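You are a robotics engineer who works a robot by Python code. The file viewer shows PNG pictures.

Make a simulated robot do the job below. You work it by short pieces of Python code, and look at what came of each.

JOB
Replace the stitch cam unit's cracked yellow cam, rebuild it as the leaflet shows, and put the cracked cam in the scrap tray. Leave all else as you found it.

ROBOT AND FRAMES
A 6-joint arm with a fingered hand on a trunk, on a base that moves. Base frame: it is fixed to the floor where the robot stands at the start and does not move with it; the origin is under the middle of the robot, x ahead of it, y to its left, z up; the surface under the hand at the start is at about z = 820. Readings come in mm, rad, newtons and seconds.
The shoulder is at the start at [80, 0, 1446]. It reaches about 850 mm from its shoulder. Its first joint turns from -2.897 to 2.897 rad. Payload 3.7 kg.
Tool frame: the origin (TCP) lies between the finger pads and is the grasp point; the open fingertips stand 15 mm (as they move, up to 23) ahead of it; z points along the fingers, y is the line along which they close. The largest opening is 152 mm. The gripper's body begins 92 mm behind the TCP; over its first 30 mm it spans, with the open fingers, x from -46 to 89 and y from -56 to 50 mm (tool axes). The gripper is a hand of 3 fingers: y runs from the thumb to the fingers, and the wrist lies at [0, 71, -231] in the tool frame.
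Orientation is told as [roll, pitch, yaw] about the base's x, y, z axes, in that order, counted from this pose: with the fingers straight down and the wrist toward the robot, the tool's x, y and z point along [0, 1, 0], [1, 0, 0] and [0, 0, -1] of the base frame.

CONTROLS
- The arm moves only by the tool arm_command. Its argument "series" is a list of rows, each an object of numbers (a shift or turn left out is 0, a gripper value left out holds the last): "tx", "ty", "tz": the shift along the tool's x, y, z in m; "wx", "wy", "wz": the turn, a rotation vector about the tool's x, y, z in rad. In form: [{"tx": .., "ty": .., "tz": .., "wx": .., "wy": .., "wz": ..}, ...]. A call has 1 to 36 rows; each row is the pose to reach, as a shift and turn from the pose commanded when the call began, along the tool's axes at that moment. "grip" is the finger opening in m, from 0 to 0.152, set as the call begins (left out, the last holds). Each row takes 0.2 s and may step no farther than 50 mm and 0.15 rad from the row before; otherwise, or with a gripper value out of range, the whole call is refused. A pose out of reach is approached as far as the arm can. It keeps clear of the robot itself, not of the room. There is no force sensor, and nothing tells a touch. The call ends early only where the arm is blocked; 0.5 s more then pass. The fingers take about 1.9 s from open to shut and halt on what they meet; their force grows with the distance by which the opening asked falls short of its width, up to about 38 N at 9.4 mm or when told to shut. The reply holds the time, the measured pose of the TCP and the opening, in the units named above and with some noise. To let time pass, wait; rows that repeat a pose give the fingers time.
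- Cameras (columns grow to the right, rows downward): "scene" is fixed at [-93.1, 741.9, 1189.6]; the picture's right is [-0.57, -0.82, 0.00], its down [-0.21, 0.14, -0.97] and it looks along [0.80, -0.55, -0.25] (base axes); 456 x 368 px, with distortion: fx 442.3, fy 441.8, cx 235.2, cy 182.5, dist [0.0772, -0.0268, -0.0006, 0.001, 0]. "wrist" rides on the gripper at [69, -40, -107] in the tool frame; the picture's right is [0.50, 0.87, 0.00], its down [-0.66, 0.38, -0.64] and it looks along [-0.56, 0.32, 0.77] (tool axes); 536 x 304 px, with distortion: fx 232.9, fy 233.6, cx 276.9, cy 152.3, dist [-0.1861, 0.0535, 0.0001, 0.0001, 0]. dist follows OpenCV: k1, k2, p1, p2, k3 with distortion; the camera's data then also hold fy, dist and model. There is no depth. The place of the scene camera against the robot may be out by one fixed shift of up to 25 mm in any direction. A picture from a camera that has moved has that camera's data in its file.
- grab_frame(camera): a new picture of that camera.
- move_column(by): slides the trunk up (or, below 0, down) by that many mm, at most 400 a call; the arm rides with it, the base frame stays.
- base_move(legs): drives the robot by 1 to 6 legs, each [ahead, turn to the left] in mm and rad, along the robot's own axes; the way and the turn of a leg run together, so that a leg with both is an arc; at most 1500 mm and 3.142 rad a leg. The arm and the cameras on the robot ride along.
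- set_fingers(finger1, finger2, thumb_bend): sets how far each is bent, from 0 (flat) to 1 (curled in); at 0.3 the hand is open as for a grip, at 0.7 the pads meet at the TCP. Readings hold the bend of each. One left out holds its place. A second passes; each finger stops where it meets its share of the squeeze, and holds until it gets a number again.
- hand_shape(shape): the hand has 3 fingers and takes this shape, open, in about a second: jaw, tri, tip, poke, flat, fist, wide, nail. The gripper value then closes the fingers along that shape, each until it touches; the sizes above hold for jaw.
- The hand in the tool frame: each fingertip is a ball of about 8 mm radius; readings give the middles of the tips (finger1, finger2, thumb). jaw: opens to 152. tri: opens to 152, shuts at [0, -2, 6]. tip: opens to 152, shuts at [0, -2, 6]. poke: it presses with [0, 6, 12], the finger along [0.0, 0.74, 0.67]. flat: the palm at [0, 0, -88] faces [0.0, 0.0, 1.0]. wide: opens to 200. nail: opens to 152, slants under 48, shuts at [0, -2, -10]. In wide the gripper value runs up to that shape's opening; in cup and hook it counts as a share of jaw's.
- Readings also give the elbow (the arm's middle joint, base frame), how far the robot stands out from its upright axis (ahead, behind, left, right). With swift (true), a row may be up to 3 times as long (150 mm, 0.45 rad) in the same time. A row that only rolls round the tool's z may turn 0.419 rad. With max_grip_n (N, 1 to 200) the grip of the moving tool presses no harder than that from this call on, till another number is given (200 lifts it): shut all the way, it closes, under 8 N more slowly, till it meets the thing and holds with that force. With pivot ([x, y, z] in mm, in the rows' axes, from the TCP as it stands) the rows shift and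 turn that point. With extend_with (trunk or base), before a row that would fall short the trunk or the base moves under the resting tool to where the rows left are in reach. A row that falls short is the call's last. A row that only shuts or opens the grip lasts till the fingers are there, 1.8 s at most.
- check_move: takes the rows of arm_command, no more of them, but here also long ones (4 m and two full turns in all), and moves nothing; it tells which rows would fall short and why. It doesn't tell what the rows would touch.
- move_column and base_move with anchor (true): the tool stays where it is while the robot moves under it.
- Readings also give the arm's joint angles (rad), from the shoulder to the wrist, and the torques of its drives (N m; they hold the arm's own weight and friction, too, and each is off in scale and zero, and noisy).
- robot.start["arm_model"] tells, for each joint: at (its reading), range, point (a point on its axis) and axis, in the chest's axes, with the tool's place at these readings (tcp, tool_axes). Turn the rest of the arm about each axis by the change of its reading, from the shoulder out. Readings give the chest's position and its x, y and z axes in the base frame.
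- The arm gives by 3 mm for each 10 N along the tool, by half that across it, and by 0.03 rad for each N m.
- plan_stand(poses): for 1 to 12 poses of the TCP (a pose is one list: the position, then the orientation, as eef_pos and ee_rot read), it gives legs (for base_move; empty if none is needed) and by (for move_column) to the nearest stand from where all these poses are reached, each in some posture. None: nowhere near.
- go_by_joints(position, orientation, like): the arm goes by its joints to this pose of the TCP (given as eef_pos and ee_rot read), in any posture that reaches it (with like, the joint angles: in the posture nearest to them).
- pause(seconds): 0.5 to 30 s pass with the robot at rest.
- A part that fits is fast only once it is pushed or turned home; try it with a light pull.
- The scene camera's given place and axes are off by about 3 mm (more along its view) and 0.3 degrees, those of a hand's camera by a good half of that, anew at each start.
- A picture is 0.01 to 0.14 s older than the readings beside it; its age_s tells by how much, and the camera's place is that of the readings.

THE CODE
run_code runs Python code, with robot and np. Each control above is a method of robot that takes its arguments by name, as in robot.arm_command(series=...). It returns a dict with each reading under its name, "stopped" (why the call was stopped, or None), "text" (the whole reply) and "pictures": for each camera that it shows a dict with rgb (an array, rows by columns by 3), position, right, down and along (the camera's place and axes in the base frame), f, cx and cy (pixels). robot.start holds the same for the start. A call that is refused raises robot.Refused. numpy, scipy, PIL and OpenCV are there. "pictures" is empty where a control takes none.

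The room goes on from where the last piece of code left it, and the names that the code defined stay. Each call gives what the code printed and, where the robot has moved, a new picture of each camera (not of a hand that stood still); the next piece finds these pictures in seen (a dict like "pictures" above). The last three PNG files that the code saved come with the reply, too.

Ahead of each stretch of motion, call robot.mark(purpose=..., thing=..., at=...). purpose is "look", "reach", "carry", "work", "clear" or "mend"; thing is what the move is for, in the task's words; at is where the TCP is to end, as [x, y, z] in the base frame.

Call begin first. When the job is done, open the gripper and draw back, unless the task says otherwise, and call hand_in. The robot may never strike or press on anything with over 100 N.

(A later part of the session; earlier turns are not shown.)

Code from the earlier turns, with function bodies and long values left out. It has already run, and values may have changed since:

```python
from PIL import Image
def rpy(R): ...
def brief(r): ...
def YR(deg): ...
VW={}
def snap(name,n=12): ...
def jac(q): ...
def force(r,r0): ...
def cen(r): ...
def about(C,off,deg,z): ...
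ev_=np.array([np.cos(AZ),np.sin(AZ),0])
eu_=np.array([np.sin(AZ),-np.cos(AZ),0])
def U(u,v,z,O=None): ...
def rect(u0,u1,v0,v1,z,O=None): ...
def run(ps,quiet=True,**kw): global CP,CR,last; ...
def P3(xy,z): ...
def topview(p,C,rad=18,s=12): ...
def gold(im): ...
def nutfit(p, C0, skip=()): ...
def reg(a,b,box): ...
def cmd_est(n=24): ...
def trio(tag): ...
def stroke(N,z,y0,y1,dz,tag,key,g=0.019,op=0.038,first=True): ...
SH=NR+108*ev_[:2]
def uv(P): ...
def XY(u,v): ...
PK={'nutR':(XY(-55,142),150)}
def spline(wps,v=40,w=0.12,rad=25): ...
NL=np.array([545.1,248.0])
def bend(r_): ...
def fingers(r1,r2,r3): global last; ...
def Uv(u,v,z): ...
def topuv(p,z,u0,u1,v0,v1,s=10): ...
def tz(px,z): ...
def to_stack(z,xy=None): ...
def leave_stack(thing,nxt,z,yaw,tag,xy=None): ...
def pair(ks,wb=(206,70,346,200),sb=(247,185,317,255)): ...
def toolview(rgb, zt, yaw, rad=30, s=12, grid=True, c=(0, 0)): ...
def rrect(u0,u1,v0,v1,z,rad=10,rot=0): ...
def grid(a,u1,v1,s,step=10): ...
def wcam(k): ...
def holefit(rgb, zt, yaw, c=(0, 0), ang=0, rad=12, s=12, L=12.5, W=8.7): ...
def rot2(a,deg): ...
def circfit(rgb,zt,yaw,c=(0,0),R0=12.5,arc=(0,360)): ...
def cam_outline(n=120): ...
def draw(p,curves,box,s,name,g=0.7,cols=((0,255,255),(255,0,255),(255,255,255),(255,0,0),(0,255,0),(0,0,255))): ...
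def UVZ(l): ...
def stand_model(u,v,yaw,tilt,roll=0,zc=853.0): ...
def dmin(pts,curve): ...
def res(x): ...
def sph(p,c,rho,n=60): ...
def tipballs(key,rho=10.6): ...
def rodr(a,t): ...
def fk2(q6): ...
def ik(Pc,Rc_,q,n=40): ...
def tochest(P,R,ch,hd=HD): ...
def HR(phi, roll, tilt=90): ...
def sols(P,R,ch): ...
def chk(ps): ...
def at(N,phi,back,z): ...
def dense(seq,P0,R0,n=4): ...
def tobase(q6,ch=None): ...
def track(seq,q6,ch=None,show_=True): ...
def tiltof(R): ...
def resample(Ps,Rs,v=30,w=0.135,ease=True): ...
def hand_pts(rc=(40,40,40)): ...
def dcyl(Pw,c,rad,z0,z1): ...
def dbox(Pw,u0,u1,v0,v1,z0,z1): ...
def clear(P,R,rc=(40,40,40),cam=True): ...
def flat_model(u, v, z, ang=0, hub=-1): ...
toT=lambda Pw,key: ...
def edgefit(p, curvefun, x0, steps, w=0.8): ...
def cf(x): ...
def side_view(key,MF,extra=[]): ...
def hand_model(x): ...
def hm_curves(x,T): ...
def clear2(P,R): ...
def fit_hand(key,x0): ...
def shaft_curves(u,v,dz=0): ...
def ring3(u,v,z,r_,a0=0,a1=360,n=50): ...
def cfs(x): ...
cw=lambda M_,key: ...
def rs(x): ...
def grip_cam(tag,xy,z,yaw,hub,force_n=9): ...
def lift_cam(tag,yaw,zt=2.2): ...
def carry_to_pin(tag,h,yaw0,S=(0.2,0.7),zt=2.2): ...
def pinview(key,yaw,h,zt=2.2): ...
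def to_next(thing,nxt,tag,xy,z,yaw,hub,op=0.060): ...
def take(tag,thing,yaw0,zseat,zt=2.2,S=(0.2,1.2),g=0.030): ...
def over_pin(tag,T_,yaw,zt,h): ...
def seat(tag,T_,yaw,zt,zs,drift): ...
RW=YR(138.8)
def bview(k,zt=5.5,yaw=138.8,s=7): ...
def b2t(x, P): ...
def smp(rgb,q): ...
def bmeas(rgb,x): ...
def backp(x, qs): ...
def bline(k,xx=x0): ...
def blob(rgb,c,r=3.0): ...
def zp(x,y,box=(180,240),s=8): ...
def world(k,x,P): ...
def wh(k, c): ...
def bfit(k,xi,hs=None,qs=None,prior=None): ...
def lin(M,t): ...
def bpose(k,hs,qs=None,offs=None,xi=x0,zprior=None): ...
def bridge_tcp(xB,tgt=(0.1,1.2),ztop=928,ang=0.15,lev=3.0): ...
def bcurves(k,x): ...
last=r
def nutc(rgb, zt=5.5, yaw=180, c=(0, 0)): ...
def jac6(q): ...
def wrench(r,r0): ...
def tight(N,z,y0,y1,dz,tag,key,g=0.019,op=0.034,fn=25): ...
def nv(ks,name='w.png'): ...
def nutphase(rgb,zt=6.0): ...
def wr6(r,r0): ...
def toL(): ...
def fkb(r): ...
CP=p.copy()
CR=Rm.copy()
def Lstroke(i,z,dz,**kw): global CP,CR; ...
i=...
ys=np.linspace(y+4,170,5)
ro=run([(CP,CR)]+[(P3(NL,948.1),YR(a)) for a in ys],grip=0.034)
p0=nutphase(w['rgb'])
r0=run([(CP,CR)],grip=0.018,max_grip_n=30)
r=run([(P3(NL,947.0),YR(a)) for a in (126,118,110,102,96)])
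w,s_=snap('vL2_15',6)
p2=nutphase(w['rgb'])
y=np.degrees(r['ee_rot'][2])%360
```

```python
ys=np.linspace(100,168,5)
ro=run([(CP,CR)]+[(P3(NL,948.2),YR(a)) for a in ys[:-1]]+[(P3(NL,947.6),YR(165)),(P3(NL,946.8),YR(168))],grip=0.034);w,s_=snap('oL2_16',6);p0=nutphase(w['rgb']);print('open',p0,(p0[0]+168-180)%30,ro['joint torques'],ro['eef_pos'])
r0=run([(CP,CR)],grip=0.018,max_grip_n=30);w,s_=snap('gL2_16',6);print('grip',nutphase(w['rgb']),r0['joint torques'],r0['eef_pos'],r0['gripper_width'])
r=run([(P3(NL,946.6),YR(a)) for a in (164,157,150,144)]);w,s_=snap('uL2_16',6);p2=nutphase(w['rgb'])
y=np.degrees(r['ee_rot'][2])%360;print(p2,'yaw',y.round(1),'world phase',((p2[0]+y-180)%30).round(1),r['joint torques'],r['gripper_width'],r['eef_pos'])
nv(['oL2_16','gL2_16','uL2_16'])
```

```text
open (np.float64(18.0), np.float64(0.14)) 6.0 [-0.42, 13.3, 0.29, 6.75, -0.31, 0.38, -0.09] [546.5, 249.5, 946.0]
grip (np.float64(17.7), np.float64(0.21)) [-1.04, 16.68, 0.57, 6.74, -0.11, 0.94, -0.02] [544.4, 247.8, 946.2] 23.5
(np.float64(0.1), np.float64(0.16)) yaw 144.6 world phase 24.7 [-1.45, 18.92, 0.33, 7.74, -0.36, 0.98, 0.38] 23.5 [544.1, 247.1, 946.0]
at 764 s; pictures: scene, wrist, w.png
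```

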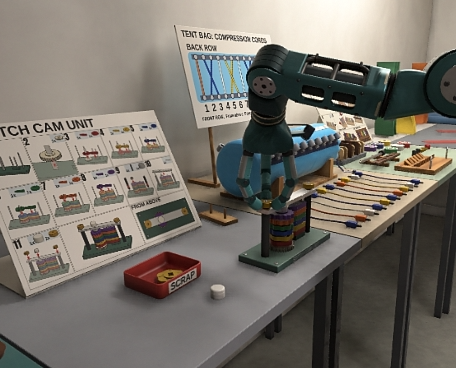

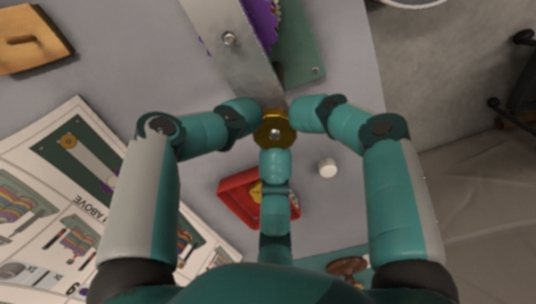

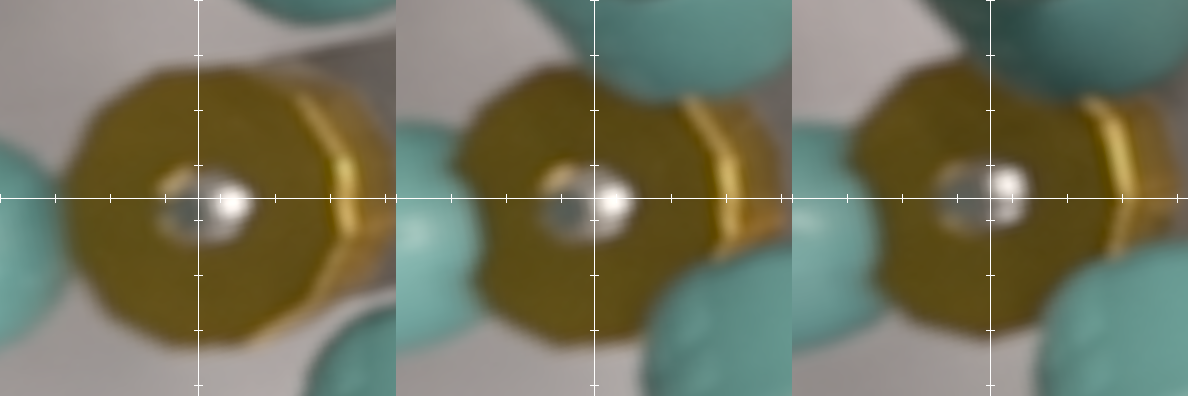

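```python
r_a=last
r=run([(P3(NL,946.6),YR(144)),(P3(NL,946.8),YR(140)),(P3(NL,948),YR(137)),(P3(NL,950),YR(137))],grip=0.014,max_grip_n=38);w,s_=snap('vL2_16',8);p3=nutphase(w['rgb'])
y=np.degrees(r['ee_rot'][2]);print(p3,'yaw',y.round(1),'world phase',((p3[0]+y-180)%30).round(1),r['joint torques'],r['gripper_width'],r['eef_pos'],force(r,r_a),cmd_est()[0]-CP)
nv(['uL2_16','vL2_16'])
for k in('hC','gC','pC','upC','pkC','pkC2'):
    d=VW[k];r=d['r'];print(k,'t',r.get('t'),uv(d['CP']),round(d['CP'][2],1),'yaw',round(np.degrees(rpy(d['CR'])[2])%360,1),'z',r['eef_pos'],'w',r['gripper_width'],r['fingertips'],'tq',r['joint torques'],r['chest position'][2])
Image.fromarray(np.hstack([draw(VW[k]['s'],[],(262,165,302,215),9,None) for k in('hC','gC','pC','upC')])).save('s.png')
Image.fromarray(np.hstack([toolview(VW[k]['w']['rgb'],zt,138.8,rad=22,s=9) for k,zt in(('hC',VW['hC']['CP'][2]-947),('gC',3),('pC',3),('upC',3))])).save('t.png')
```

```text
(np.float64(0.6), np.float64(0.15)) yaw 137.8 world phase 18.4 [-0.27, 22.55, 0.53, 10.58, -0.92, 1.07, 0.45] 24.3 [543.8, 247.1, 946.0] [ 0.39 -0.07  8.66] [-0.34  0.74 -0.37]
hC t 163.2 [0. 0.] 966.0 yaw 138.8 z [562.2, 192.9, 963.6] w 34.7 [[23.4, 13.3, 6.5], [-22.8, 13.2, 6.7], [0.5, -25.0, 6.3]] tq [-0.66, 14.83, 0.36, 6.24, -0.34, 0.1, -0.08] 1472.0
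gC t 166.0 [0. 0.] 950.0 yaw 138.8 z [561.5, 194.4, 947.9] w 21.3 [[14.6, 7.6, 5.4], [-16.1, 8.6, 5.4], [0.2, -17.4, 5.1]] tq [0.82, 18.15, 0.35, 8.57, -0.69, 0.36, -0.17] 1471.9
pC t 167.8 [0. 0.] 955.5 yaw 138.8 z [563.4, 194.0, 956.9] w 21.5 [[14.6, 7.6, 5.4], [-16.1, 9.0, 4.5], [0.0, -16.2, 4.7]] tq [-0.28, 14.2, 0.37, 5.71, -0.28, 0.32, -0.02] 1473.6
upC t 168.7 [0. 0.] 972.0 yaw 138.8 z [562.3, 194.0, 970.6] w 21.5 [[14.6, 7.6, 5.4], [-16.1, 9.0, 4.5], [0.0, -16.2, 4.7]] tq [-0.68, 15.34, 0.53, 5.98, -0.39, 0.2, -0.1] 1473.6
pkC t 171.6 [ -8. 212.] 835.0 yaw 190.0 z [487.2, 391.8, 835.5] w 22.0 [[13.5, 8.5, 4.6], [-16.1, 9.0, 4.5], [0.0, -16.2, 4.7]] tq [-1.03, 17.24, 0.45, 5.05, -0.18, 0.31, -0.12] 1477.3
pkC2 t 172.9 [ -8. 212.] 835.0 yaw 190.0 z [486.9, 390.7, 834.5] w 35.3 [[21.7, 12.6, 6.8], [-22.9, 13.0, 5.2], [0.0, -25.3, 5.7]] tq [-0.38, 15.72, 0.57, 5.2, -0.11, 0.15, -0.11] 1477.4
at 766 s; pictures: scene, wrist, w.png, s.png, t.png
```

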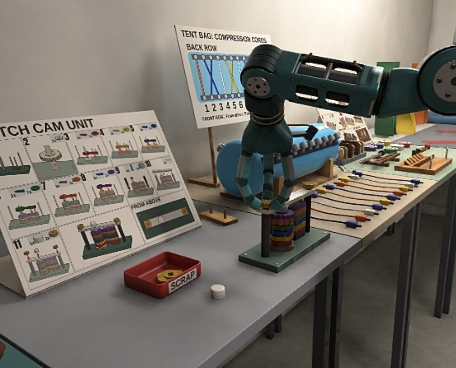

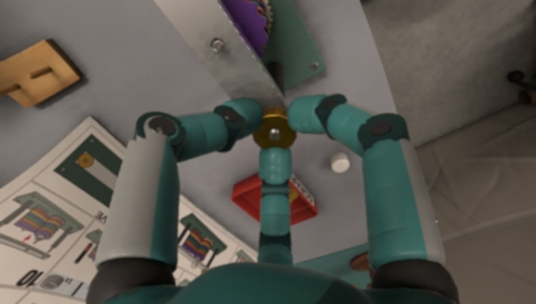

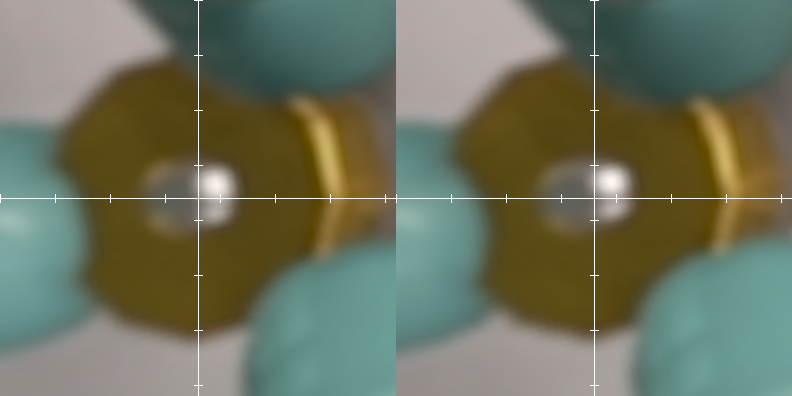

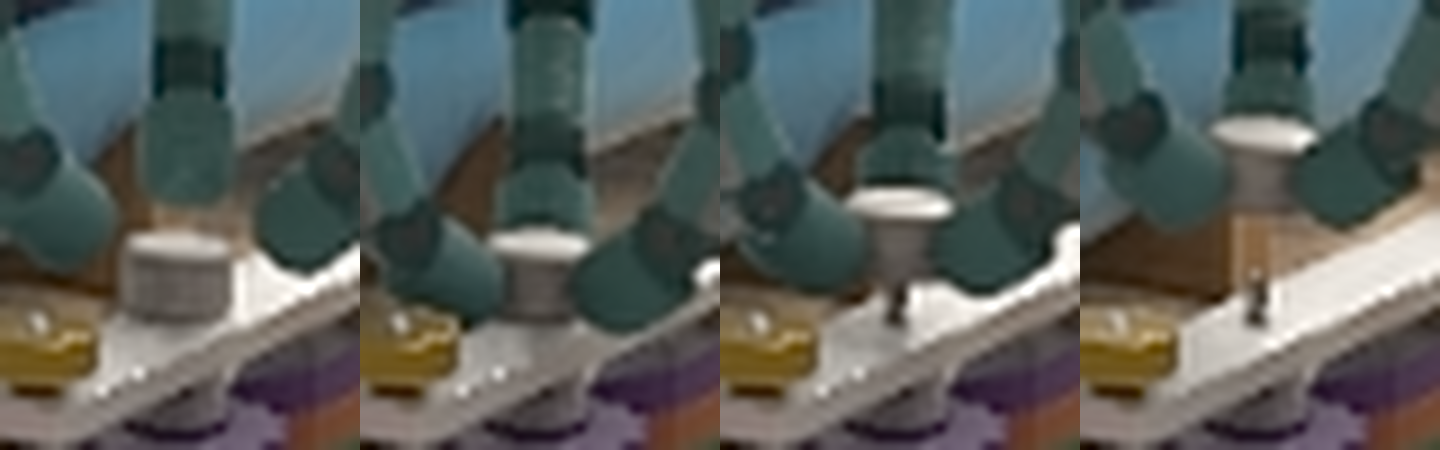

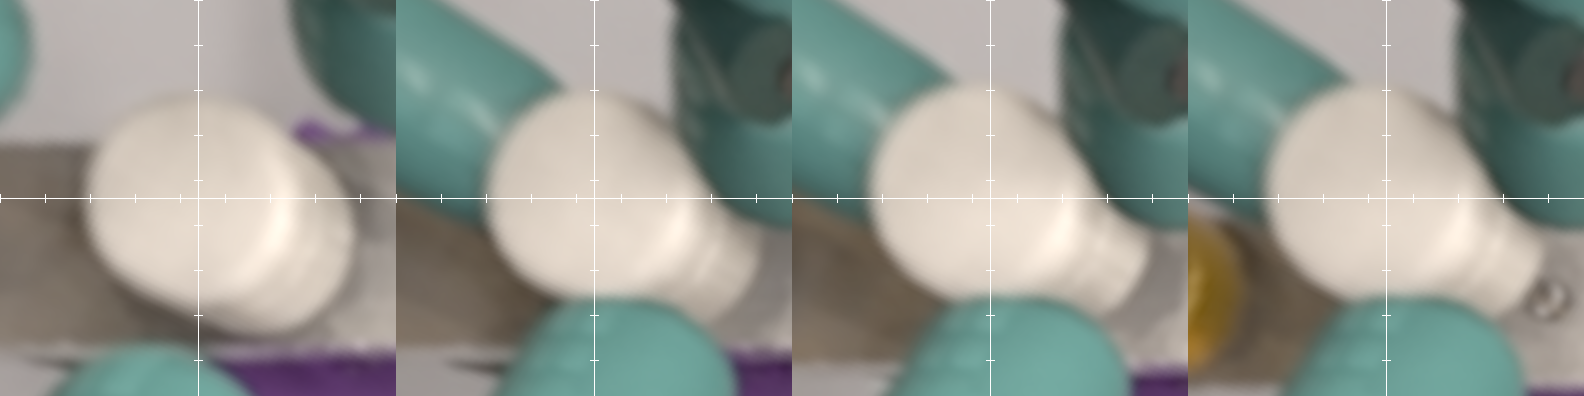

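```python
PC=PK['cap'][0];RCp=YR(180)
robot.mark(purpose='clear',thing='left nut',at=P3(NL,964).tolist())
run([(CP,CR),(CP,CR)]+spline([(P3(NL,955),YR(138),4),(P3(NL,965),YR(142),10)]),grip=0.038);snap('lvL2',10)
robot.mark(purpose='reach',thing='white cap',at=P3(PC,839).tolist())
ps=spline([(P3(NL,974),YR(146),12),(P3(XY(-4,130),968),YR(168),28),(P3(PC,925),RCp,30),(P3(PC,872),RCp,24),(P3(PC,857),RCp,9),(P3(PC,852),RCp,5)],w=0.14)
c=chk(ps);print(len(ps),c)
for p,R in ps: print(uv(p),p[2].round(1),np.degrees(rpy(R)).round(1))
if not c:
    r=run(ps);brief(r);w,s_=snap('aC2',10)
    Image.fromarray(toolview(w['rgb'],851.3-834.5,180,rad=25,s=16)).save('w.png');draw(s_,[],(190,265,250,315),14,'s.png')
    Image.fromarray(np.hstack([draw(VW[k]['s'],[],(248,185,288,225),16,None) for k in('hC','lvL2','aC2')])).save('t.png')
```

```text
11 None
[ 0.01 66.59] 973.2 [  0.    0.  148.8]
[-1.65 92.86] 971.1 [  0.    0.  156.7]
[ -3.27 118.9 ] 968.1 [  0.    0.  164.7]
[ -4.72 145.14] 959.6 [  0.    0.  170.2]
[ -6.02 171.5 ] 946.2 [  0.    0.  174.1]
[ -7.28 197.14] 931.8 [  0.   0. 178.]
[ -7.95 211.02] 909.4 [  0.   0. 180.]
[ -8. 212.] 885.1 [  0.   0. 180.]
[ -8. 212.] 866.2 [  0.   0. 180.]
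[ -8. 212.] 857.0 [  0.   0. 180.]
[ -8. 212.] 852.0 [  0.   0. 180.]
t 771.2 stop None eef [487.7, 391.9, 851.1] err [ 0.44  0.25 -0.9 ] rot [0.001, -0.004, 3.142] w 38.5 
  tips [[23.7, 13.8, 6.3], [-23.0, 13.7, 5.3], [-0.1, -27.4, 6.2]] 
  tq [-0.84, 16.68, 0.27, 5.89, -0.18, 0.19, -0.06] q [-0.661, 0.49, 0.0, 0.799, -0.691, -0.972, -1.871]
at 771 s; pictures: scene, wrist, w.png, s.png, t.png
```

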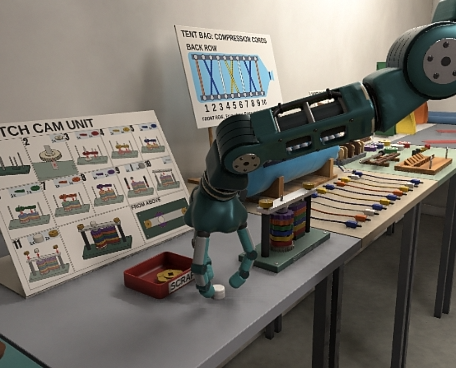

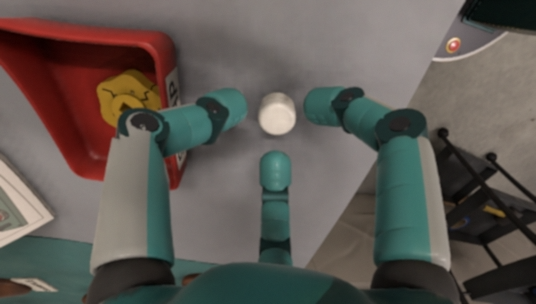

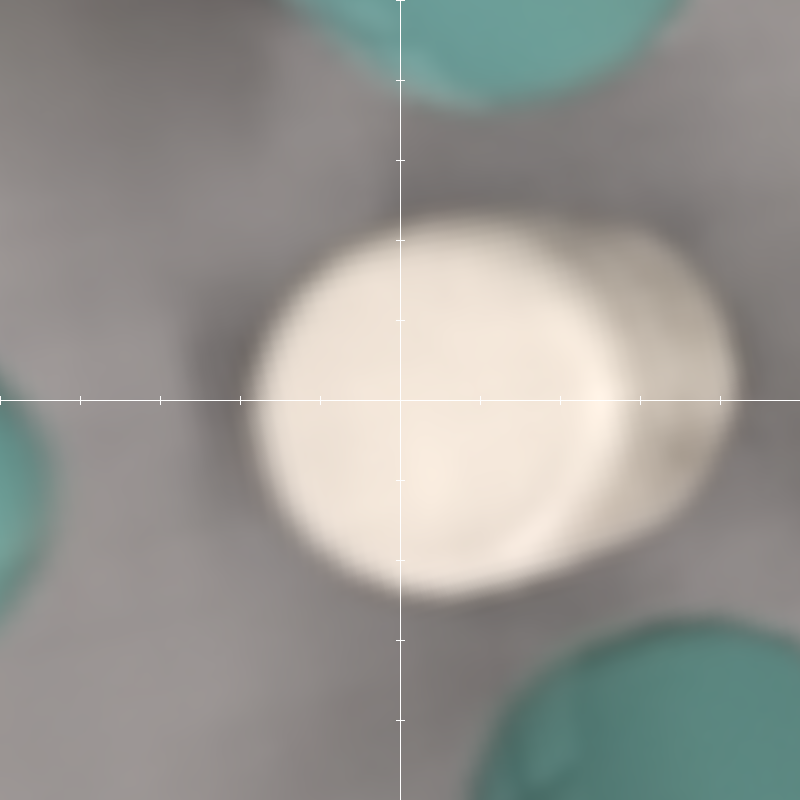

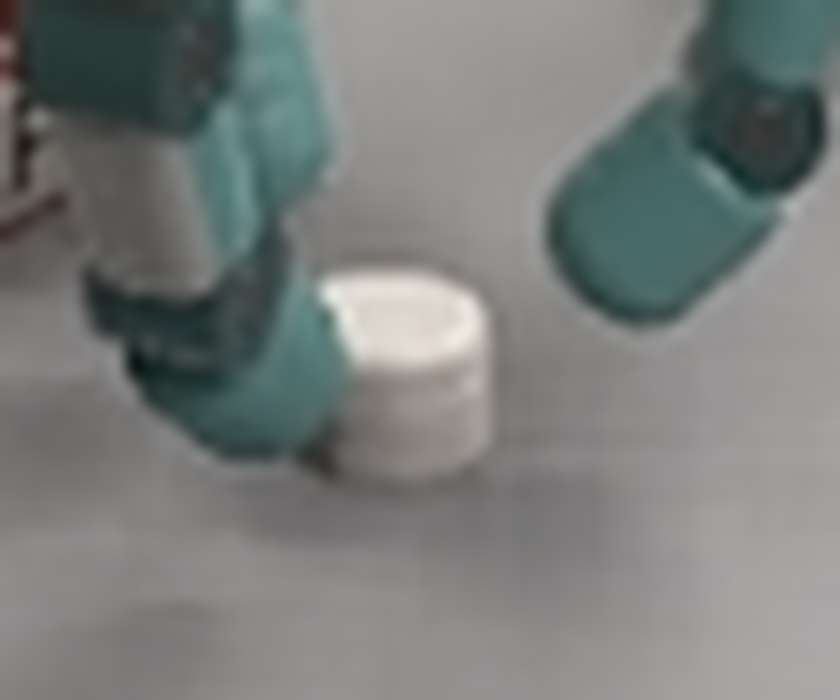

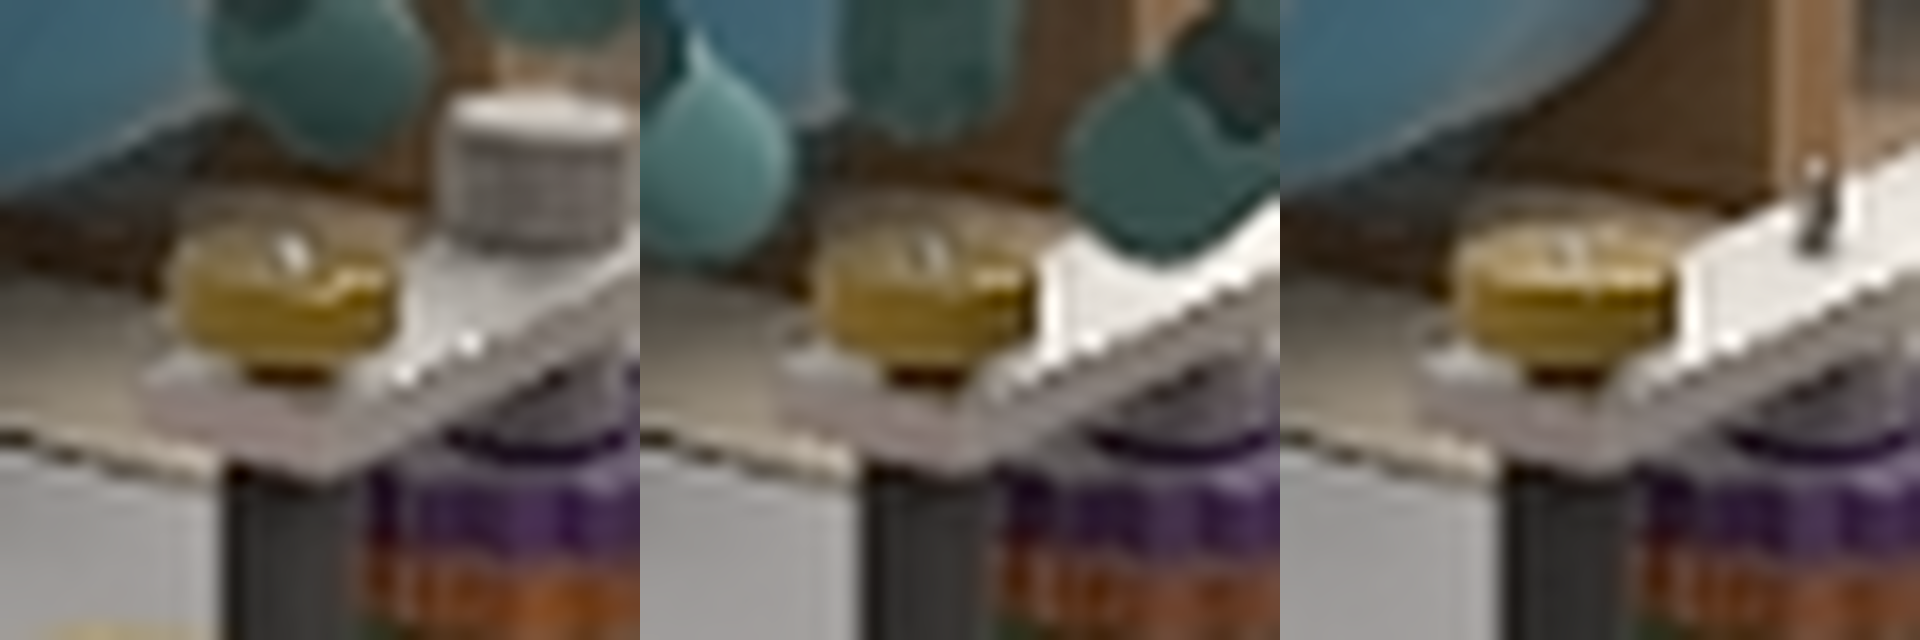

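```python
r_a=last;C2=PC-1.0*eu_[:2]-1.0*ev_[:2]
r=run(spline([(P3(C2,845),RCp,5),(P3(C2,837.6),RCp,3)],rad=2));print(force(r,r_a),np.array(r['eef_pos'])-CP)
r=run([(CP,CR)],grip=0.016,max_grip_n=28);brief(r)
w,s_=snap('gC2',10)
Image.fromarray(np.hstack([toolview(VW[k]['w']['rgb'],3,138.8,rad=22,s=12) for k in('gC2','upC','pkC')])).save('w.png');draw(s_,[],(190,265,250,315),14,'s.png')
```

```text
[ 0.65 -0.16 -0.93] [-0.84  0.52  0.6 ]
t 773.8 stop None eef [485.7, 390.8, 837.9] err [-0.94  0.42  0.3 ] rot [0.001, -0.004, 3.14] w 24.8 
  tips [[16.3, 8.5, 4.0], [-13.6, 8.3, 4.6], [0.1, -16.2, 4.1]] 
  tq [-0.85, 17.2, -0.03, 5.03, -0.27, 0.08, -0.12] q [-0.661, 0.513, 0.0, 0.702, -0.726, -0.916, -1.812]
at 774 s; pictures: scene, wrist, w.png, s.png
```

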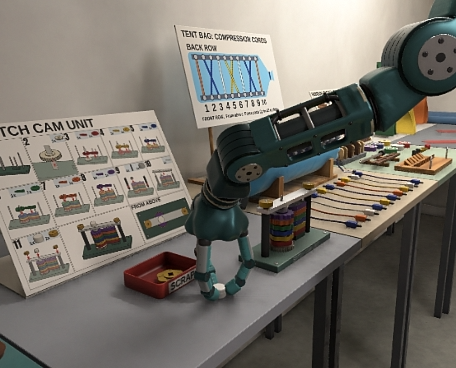

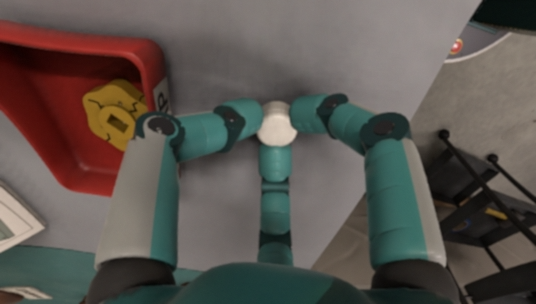

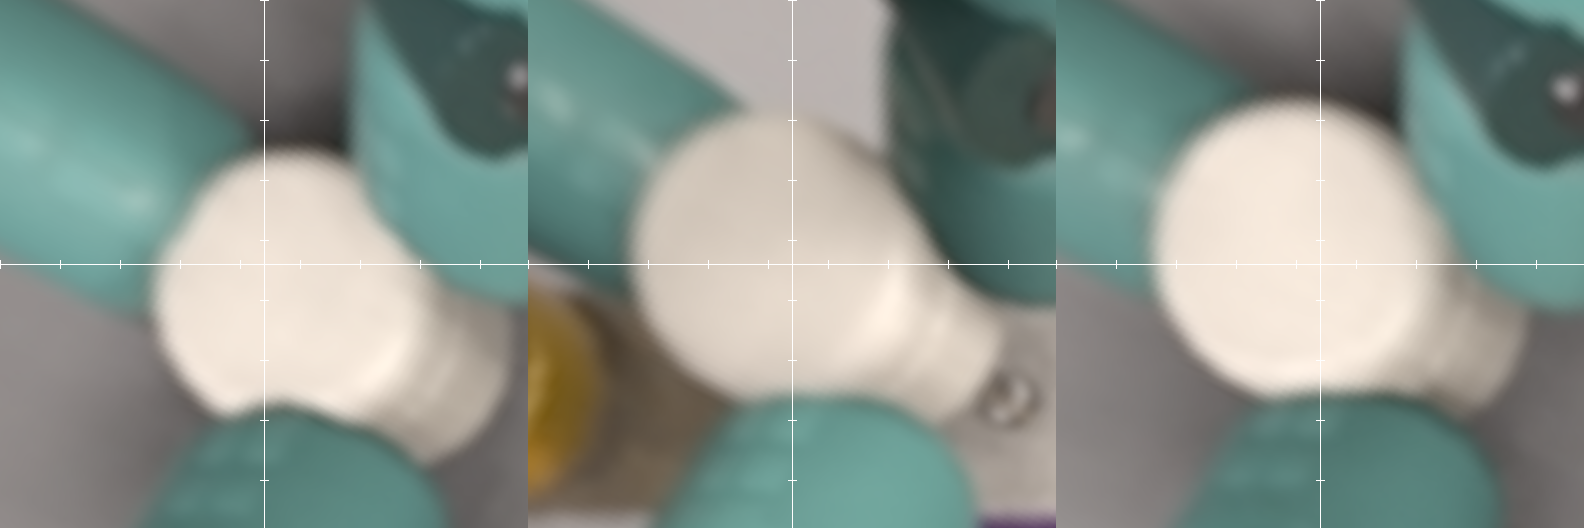

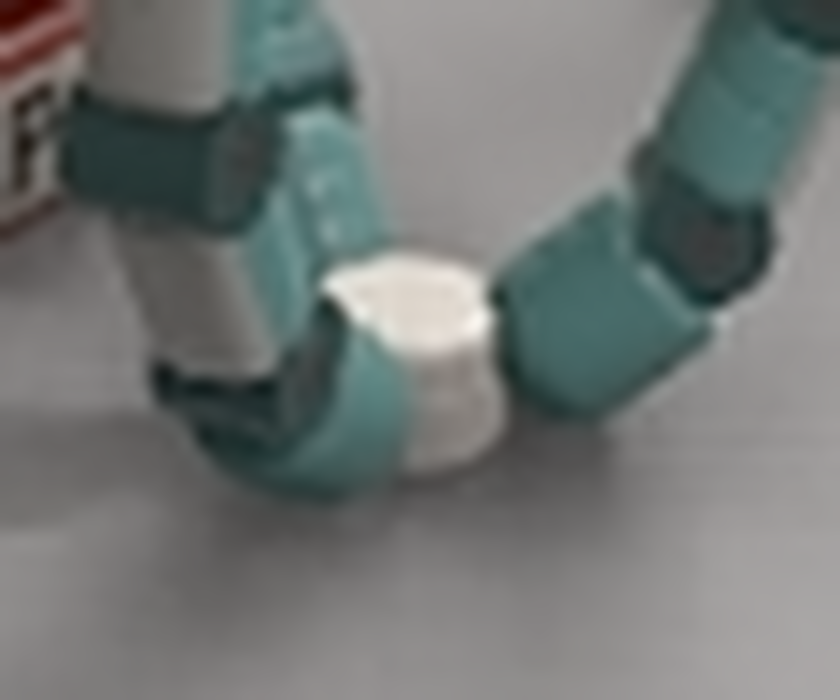

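```python
robot.mark(purpose='carry',thing='white cap',at=P3(SH,951).tolist())
xy=CP[:2].copy()
r=run(spline([(P3(xy,842),RCp,3),(P3(xy,853),RCp,7)],rad=2));brief(r);w,s_=snap('pC2',12)
print(reg(VW['gC2']['w']['rgb'],w['rgb'],(262,108,292,142)))
Image.fromarray(np.hstack([toolview(VW[k]['w']['rgb'],3,138.8,rad=22,s=12) for k in('gC2','pC2','upC')])).save('w.png')
Image.fromarray(np.hstack([draw(VW[k]['s'],[],(202,268,237,303),16,None) for k in('aC2','gC2','pC2')])).save('s.png')
```

```text
t 775.0 stop None eef [485.6, 391.4, 854.1] err [-1.04  1.02  1.1 ] rot [0.001, -0.002, 3.142] w 24.8 
  tips [[16.3, 8.5, 4.0], [-13.6, 8.3, 4.6], [0.1, -16.2, 4.1]] 
  tq [-0.72, 17.73, 0.2, 5.3, -0.27, 0.11, -0.12] q [-0.66, 0.473, 0.0, 0.841, -0.681, -0.99, -1.89]
[ -0.05  -0.12   1.03 -10.23]
at 775 s; pictures: scene, wrist, w.png, s.png
```

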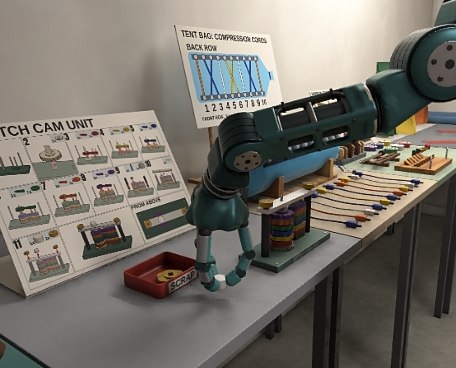

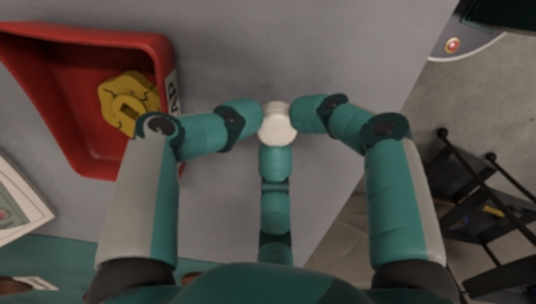

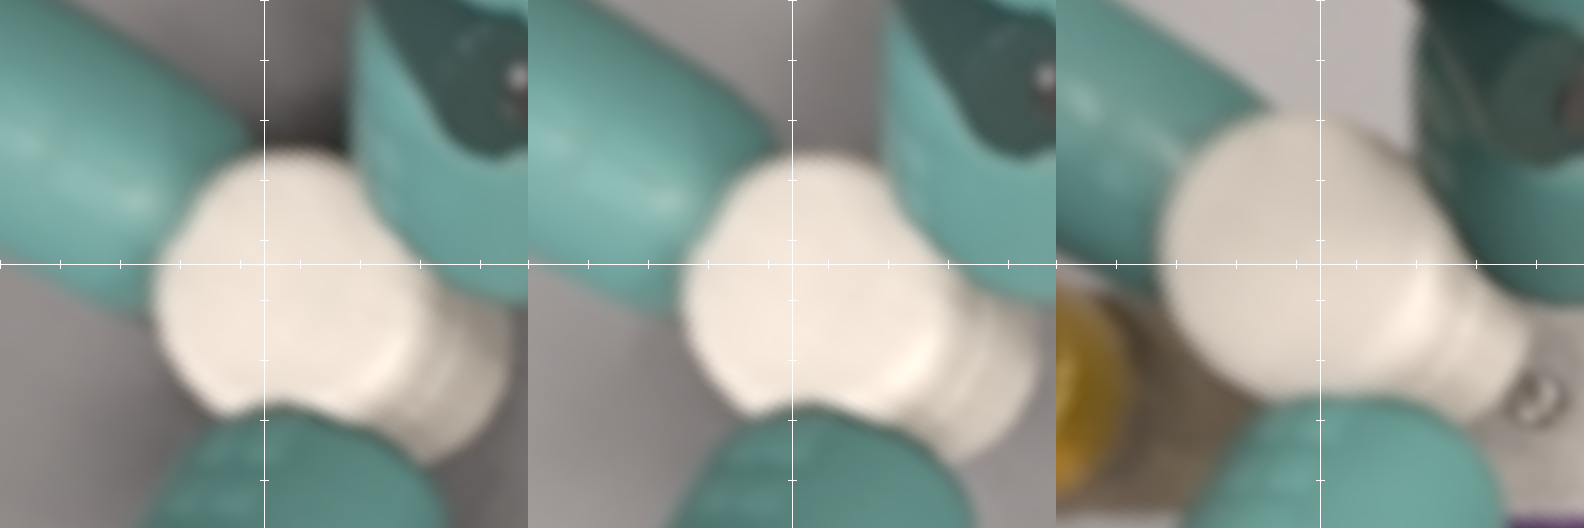

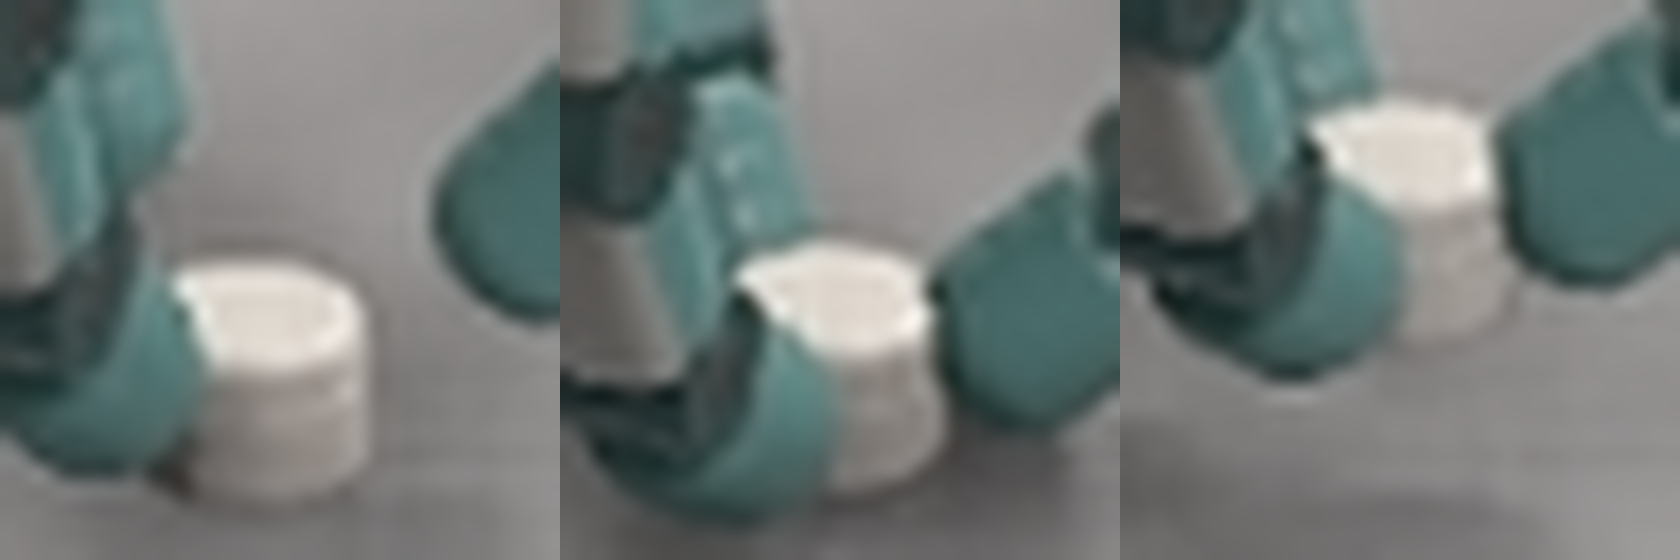

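```python
TCp=XY(1.7,2.6)
ps=spline([(P3(xy,925),RCp,24),(P3(XY(-4,130),978),YR(166),28),(P3(XY(1,16),978),YR(141),26),(P3(TCp,973),RW,9),(P3(TCp,968),RW,4)],w=0.14,rad=28)
c=chk(ps);print(len(ps),c)
for p,R in ps: print(uv(p),p[2].round(1),np.degrees(rpy(R)).round(1))
if not c:
    r=run(ps);brief(r);w,s_=snap('hC2',12)
    print(reg(VW['pC2']['w']['rgb'],w['rgb'],(262,108,292,142)))
    Image.fromarray(np.vstack([np.hstack([toolview(VW[k]['w']['rgb'],zt if zt else VW[k]['CP'][2]-1-928,138.8,rad=24,s=12) for k in('hC2','upC')]) for zt in(3,0)])).save('w.png')
    Image.fromarray(np.hstack([draw(VW[k]['s'],[],(265,168,300,208),16,None) for k in('hC2','upC','hC')])).save('s.png')
```

```text
14 None
[ -9. 211.] 862.7 [  0.   0. 180.]
[ -9. 211.] 885.9 [  0.   0. 180.]
[ -8.91 209.58] 909.9 [  0.   0. 180.]
[ -8.18 197.71] 932.0 [  0.   0. 178.]
[ -6.84 175.99] 947.9 [  0.    0.  173.9]
[ -5.42 152.92] 963.0 [  0.   0. 170.]
[ -4.03 128.45] 974.3 [  0.    0.  165.9]
[ -2.79 102.42] 978.0 [  0.   0. 160.]
[-1.67 76.81] 978.0 [  0.    0.  154.3]
[-0.54 51.21] 978.0 [  0.    0.  148.7]
[ 0.58 25.6 ] 978.0 [  0.    0.  143.1]
[1.38 8.68] 975.3 [  0.    0.  139.8]
[1.7 2.6] 971.9 [  0.    0.  138.8]
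[1.7 2.6] 968.0 [  0.    0.  138.8]
t 778.2 stop None eef [563.4, 196.2, 967.9] err [-0.36 -0.28 -0.1 ] rot [-0.001, 0.001, 2.427] w 24.7 
  tips [[16.3, 8.5, 4.0], [-13.4, 8.1, 4.7], [0.1, -16.2, 4.1]] 
  tq [-0.74, 14.27, 0.14, 6.27, -0.31, 0.14, -0.1] q [-0.239, 0.307, 0.0, 1.55, -0.66, -1.595, -1.991]
[-0.25 -1.57  0.88 41.42]
at 778 s; pictures: scene, wrist, w.png, s.png
```

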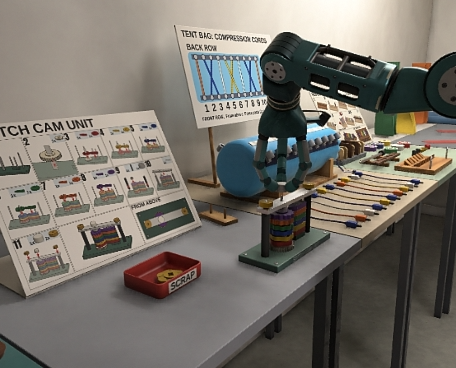

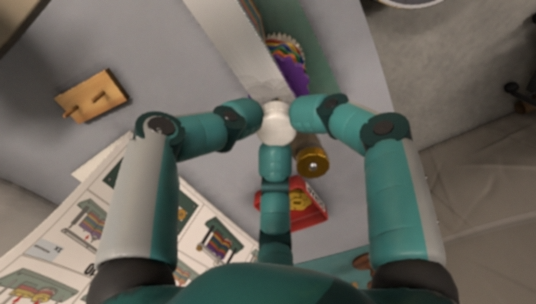

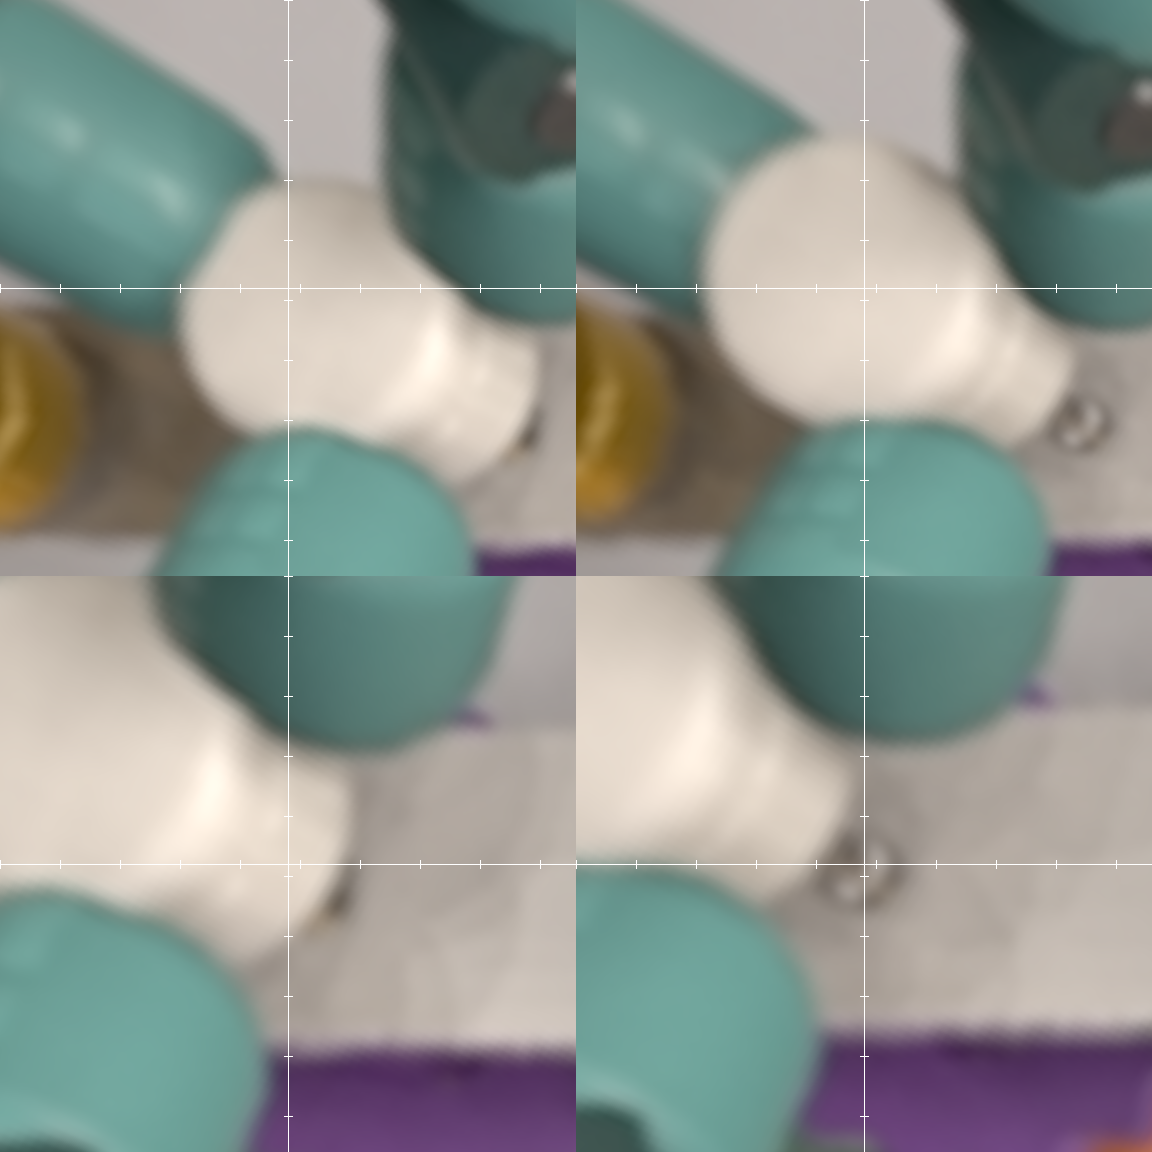

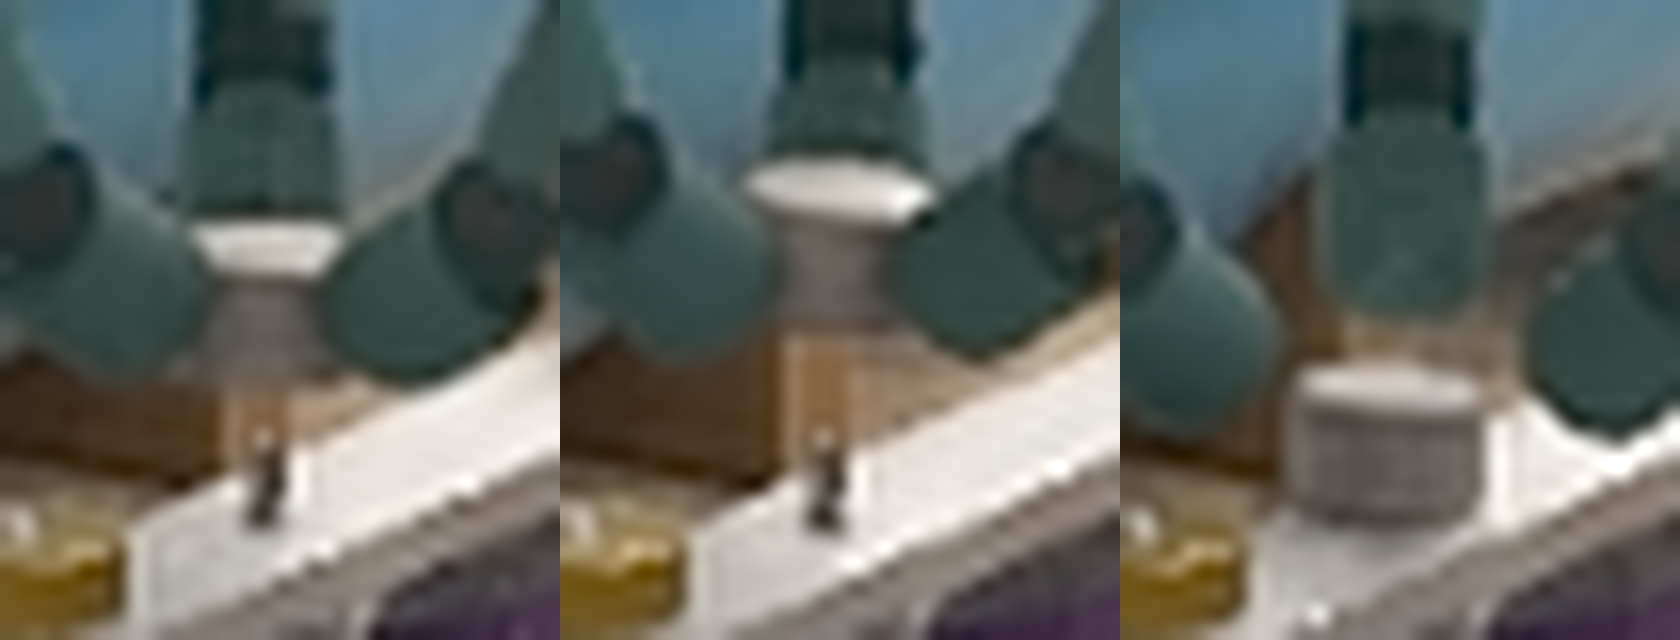

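```python
r_a=last;TC2=TCp+0.3*ev_[:2]-0.1*eu_[:2]
def capstate(tag):
    w,s_=snap(tag,8);print(tag,CP[2],'z',last['eef_pos'],'F',force(last,r_a).round(1),last['fingertips'],last['gripper_width'],reg(VW['hC2']['w']['rgb'],w['rgb'],(262,112,292,142)).round(2))
r=run(spline([(P3(TC2,963),RW,3),(P3(TC2,955.5),RW,2.2)],rad=1));capstate('iC2')
if force(r,r_a)[2]>-4:
    r=run(spline([(P3(TC2,950),RW,2)],rad=1));capstate('jC2')
ks=[k for k in('hC2','iC2','jC2') if k in VW]
Image.fromarray(np.hstack([toolview(VW[k]['w']['rgb'],3,138.8,rad=24,s=10) for k in ks])).save('w.png')
Image.fromarray(np.hstack([draw(VW[k]['s'],[],(265,175,300,208),14,None) for k in ks[1:]+['hC']])).save('s.png')
```

```text
iC2 955.5 z [564.0, 196.6, 955.6] F [ 0.7  0.5 -0.8] [[16.3, 8.5, 4.0], [-13.4, 8.1, 4.7], [0.1, -16.2, 4.1]] 24.7 [ 0.05  0.07  1.03 -3.82]
jC2 950.0 z [563.0, 197.2, 952.1] F [ 0.4 -0.1 -3. ] [[14.3, 9.5, 3.8], [-13.4, 8.1, 4.7], [0.5, -17.5, 4.6]] 24.6 [-0.08  0.25  1.07 -3.17]
at 781 s; pictures: scene, wrist, w.png, s.png
```

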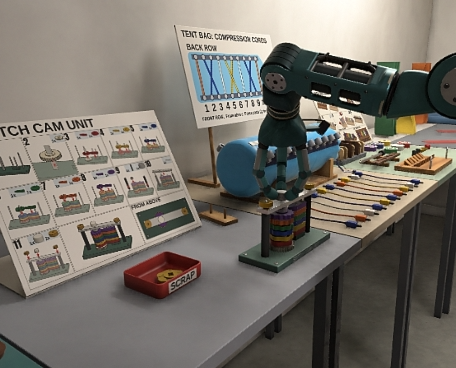

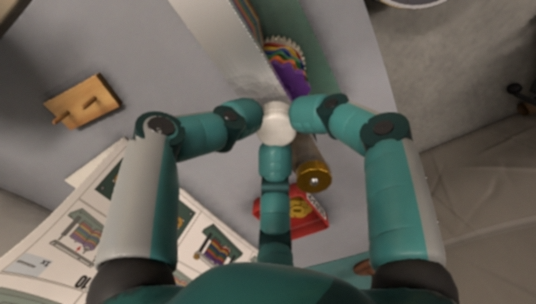

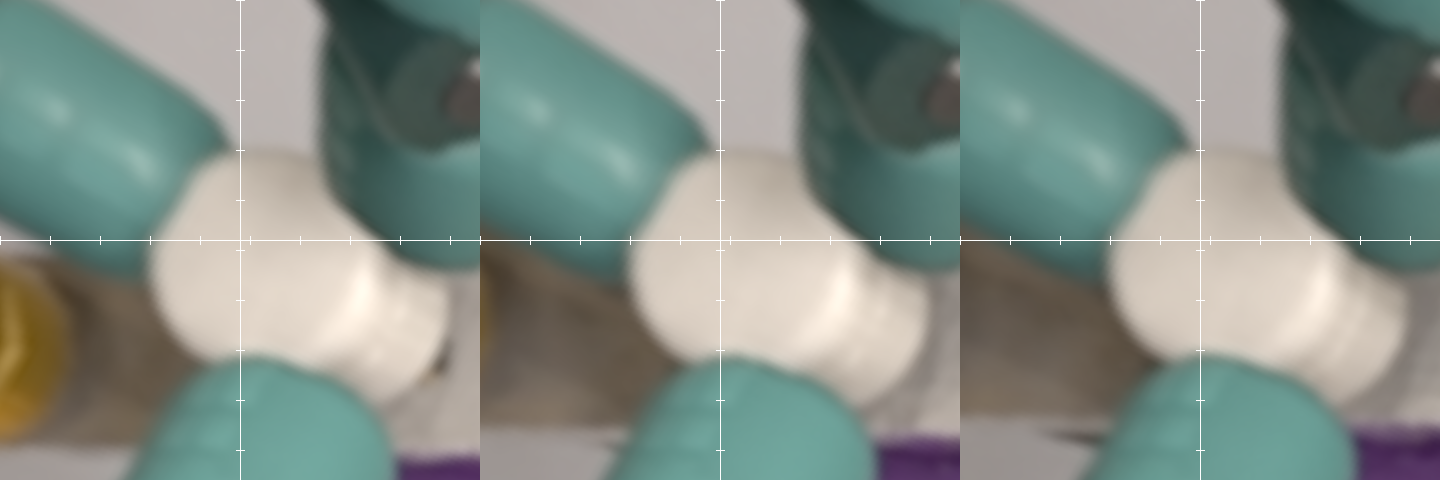

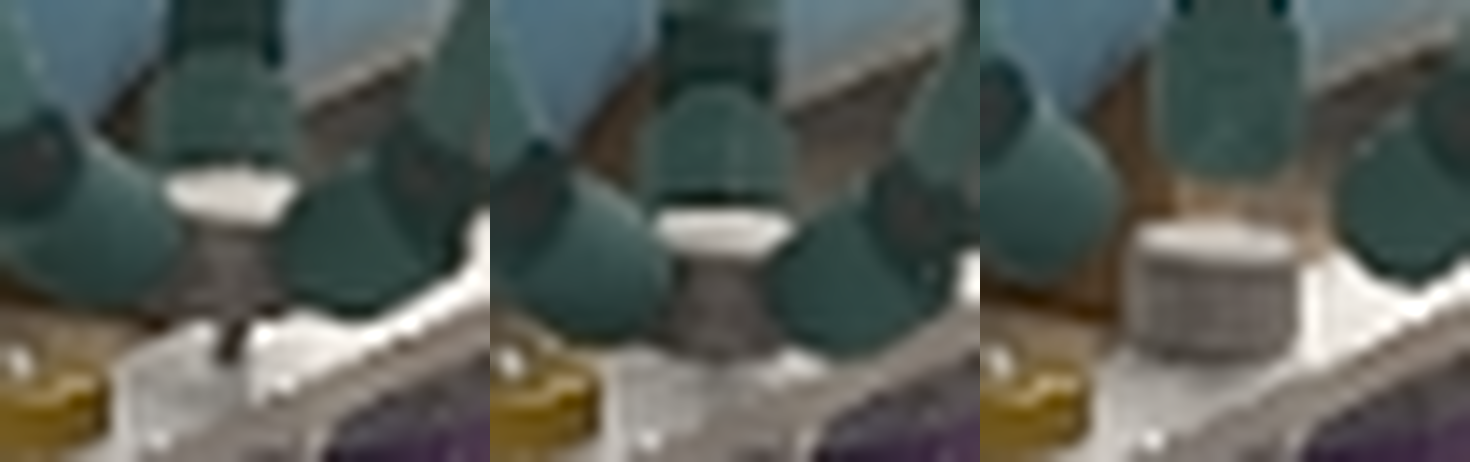

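```python
robot.mark(purpose='work',thing='white cap',at=P3(TC2,949).tolist())
r=run(spline([(P3(TC2,943.5),RW,1.8)],rad=1));capstate('kC2')
ks=['jC2','kC2']
Image.fromarray(np.hstack([toolview(VW[k]['w']['rgb'],3,138.8,rad=24,s=10) for k in ks])).save('w.png')
Image.fromarray(np.hstack([draw(VW[k]['s'],[],(265,175,300,208),14,None) for k in ks+['hC','gC']])).save('s.png')
```

```text
kC2 943.5 z [563.4, 197.3, 950.1] F [  3.5   0.5 -13.6] [[16.4, 8.8, 4.6], [-13.4, 8.1, 4.7], [0.5, -17.5, 4.6]] 24.9 [ -0.29   0.47   1.07 -10.72]
at 782 s; pictures: scene, wrist, w.png, s.png
```

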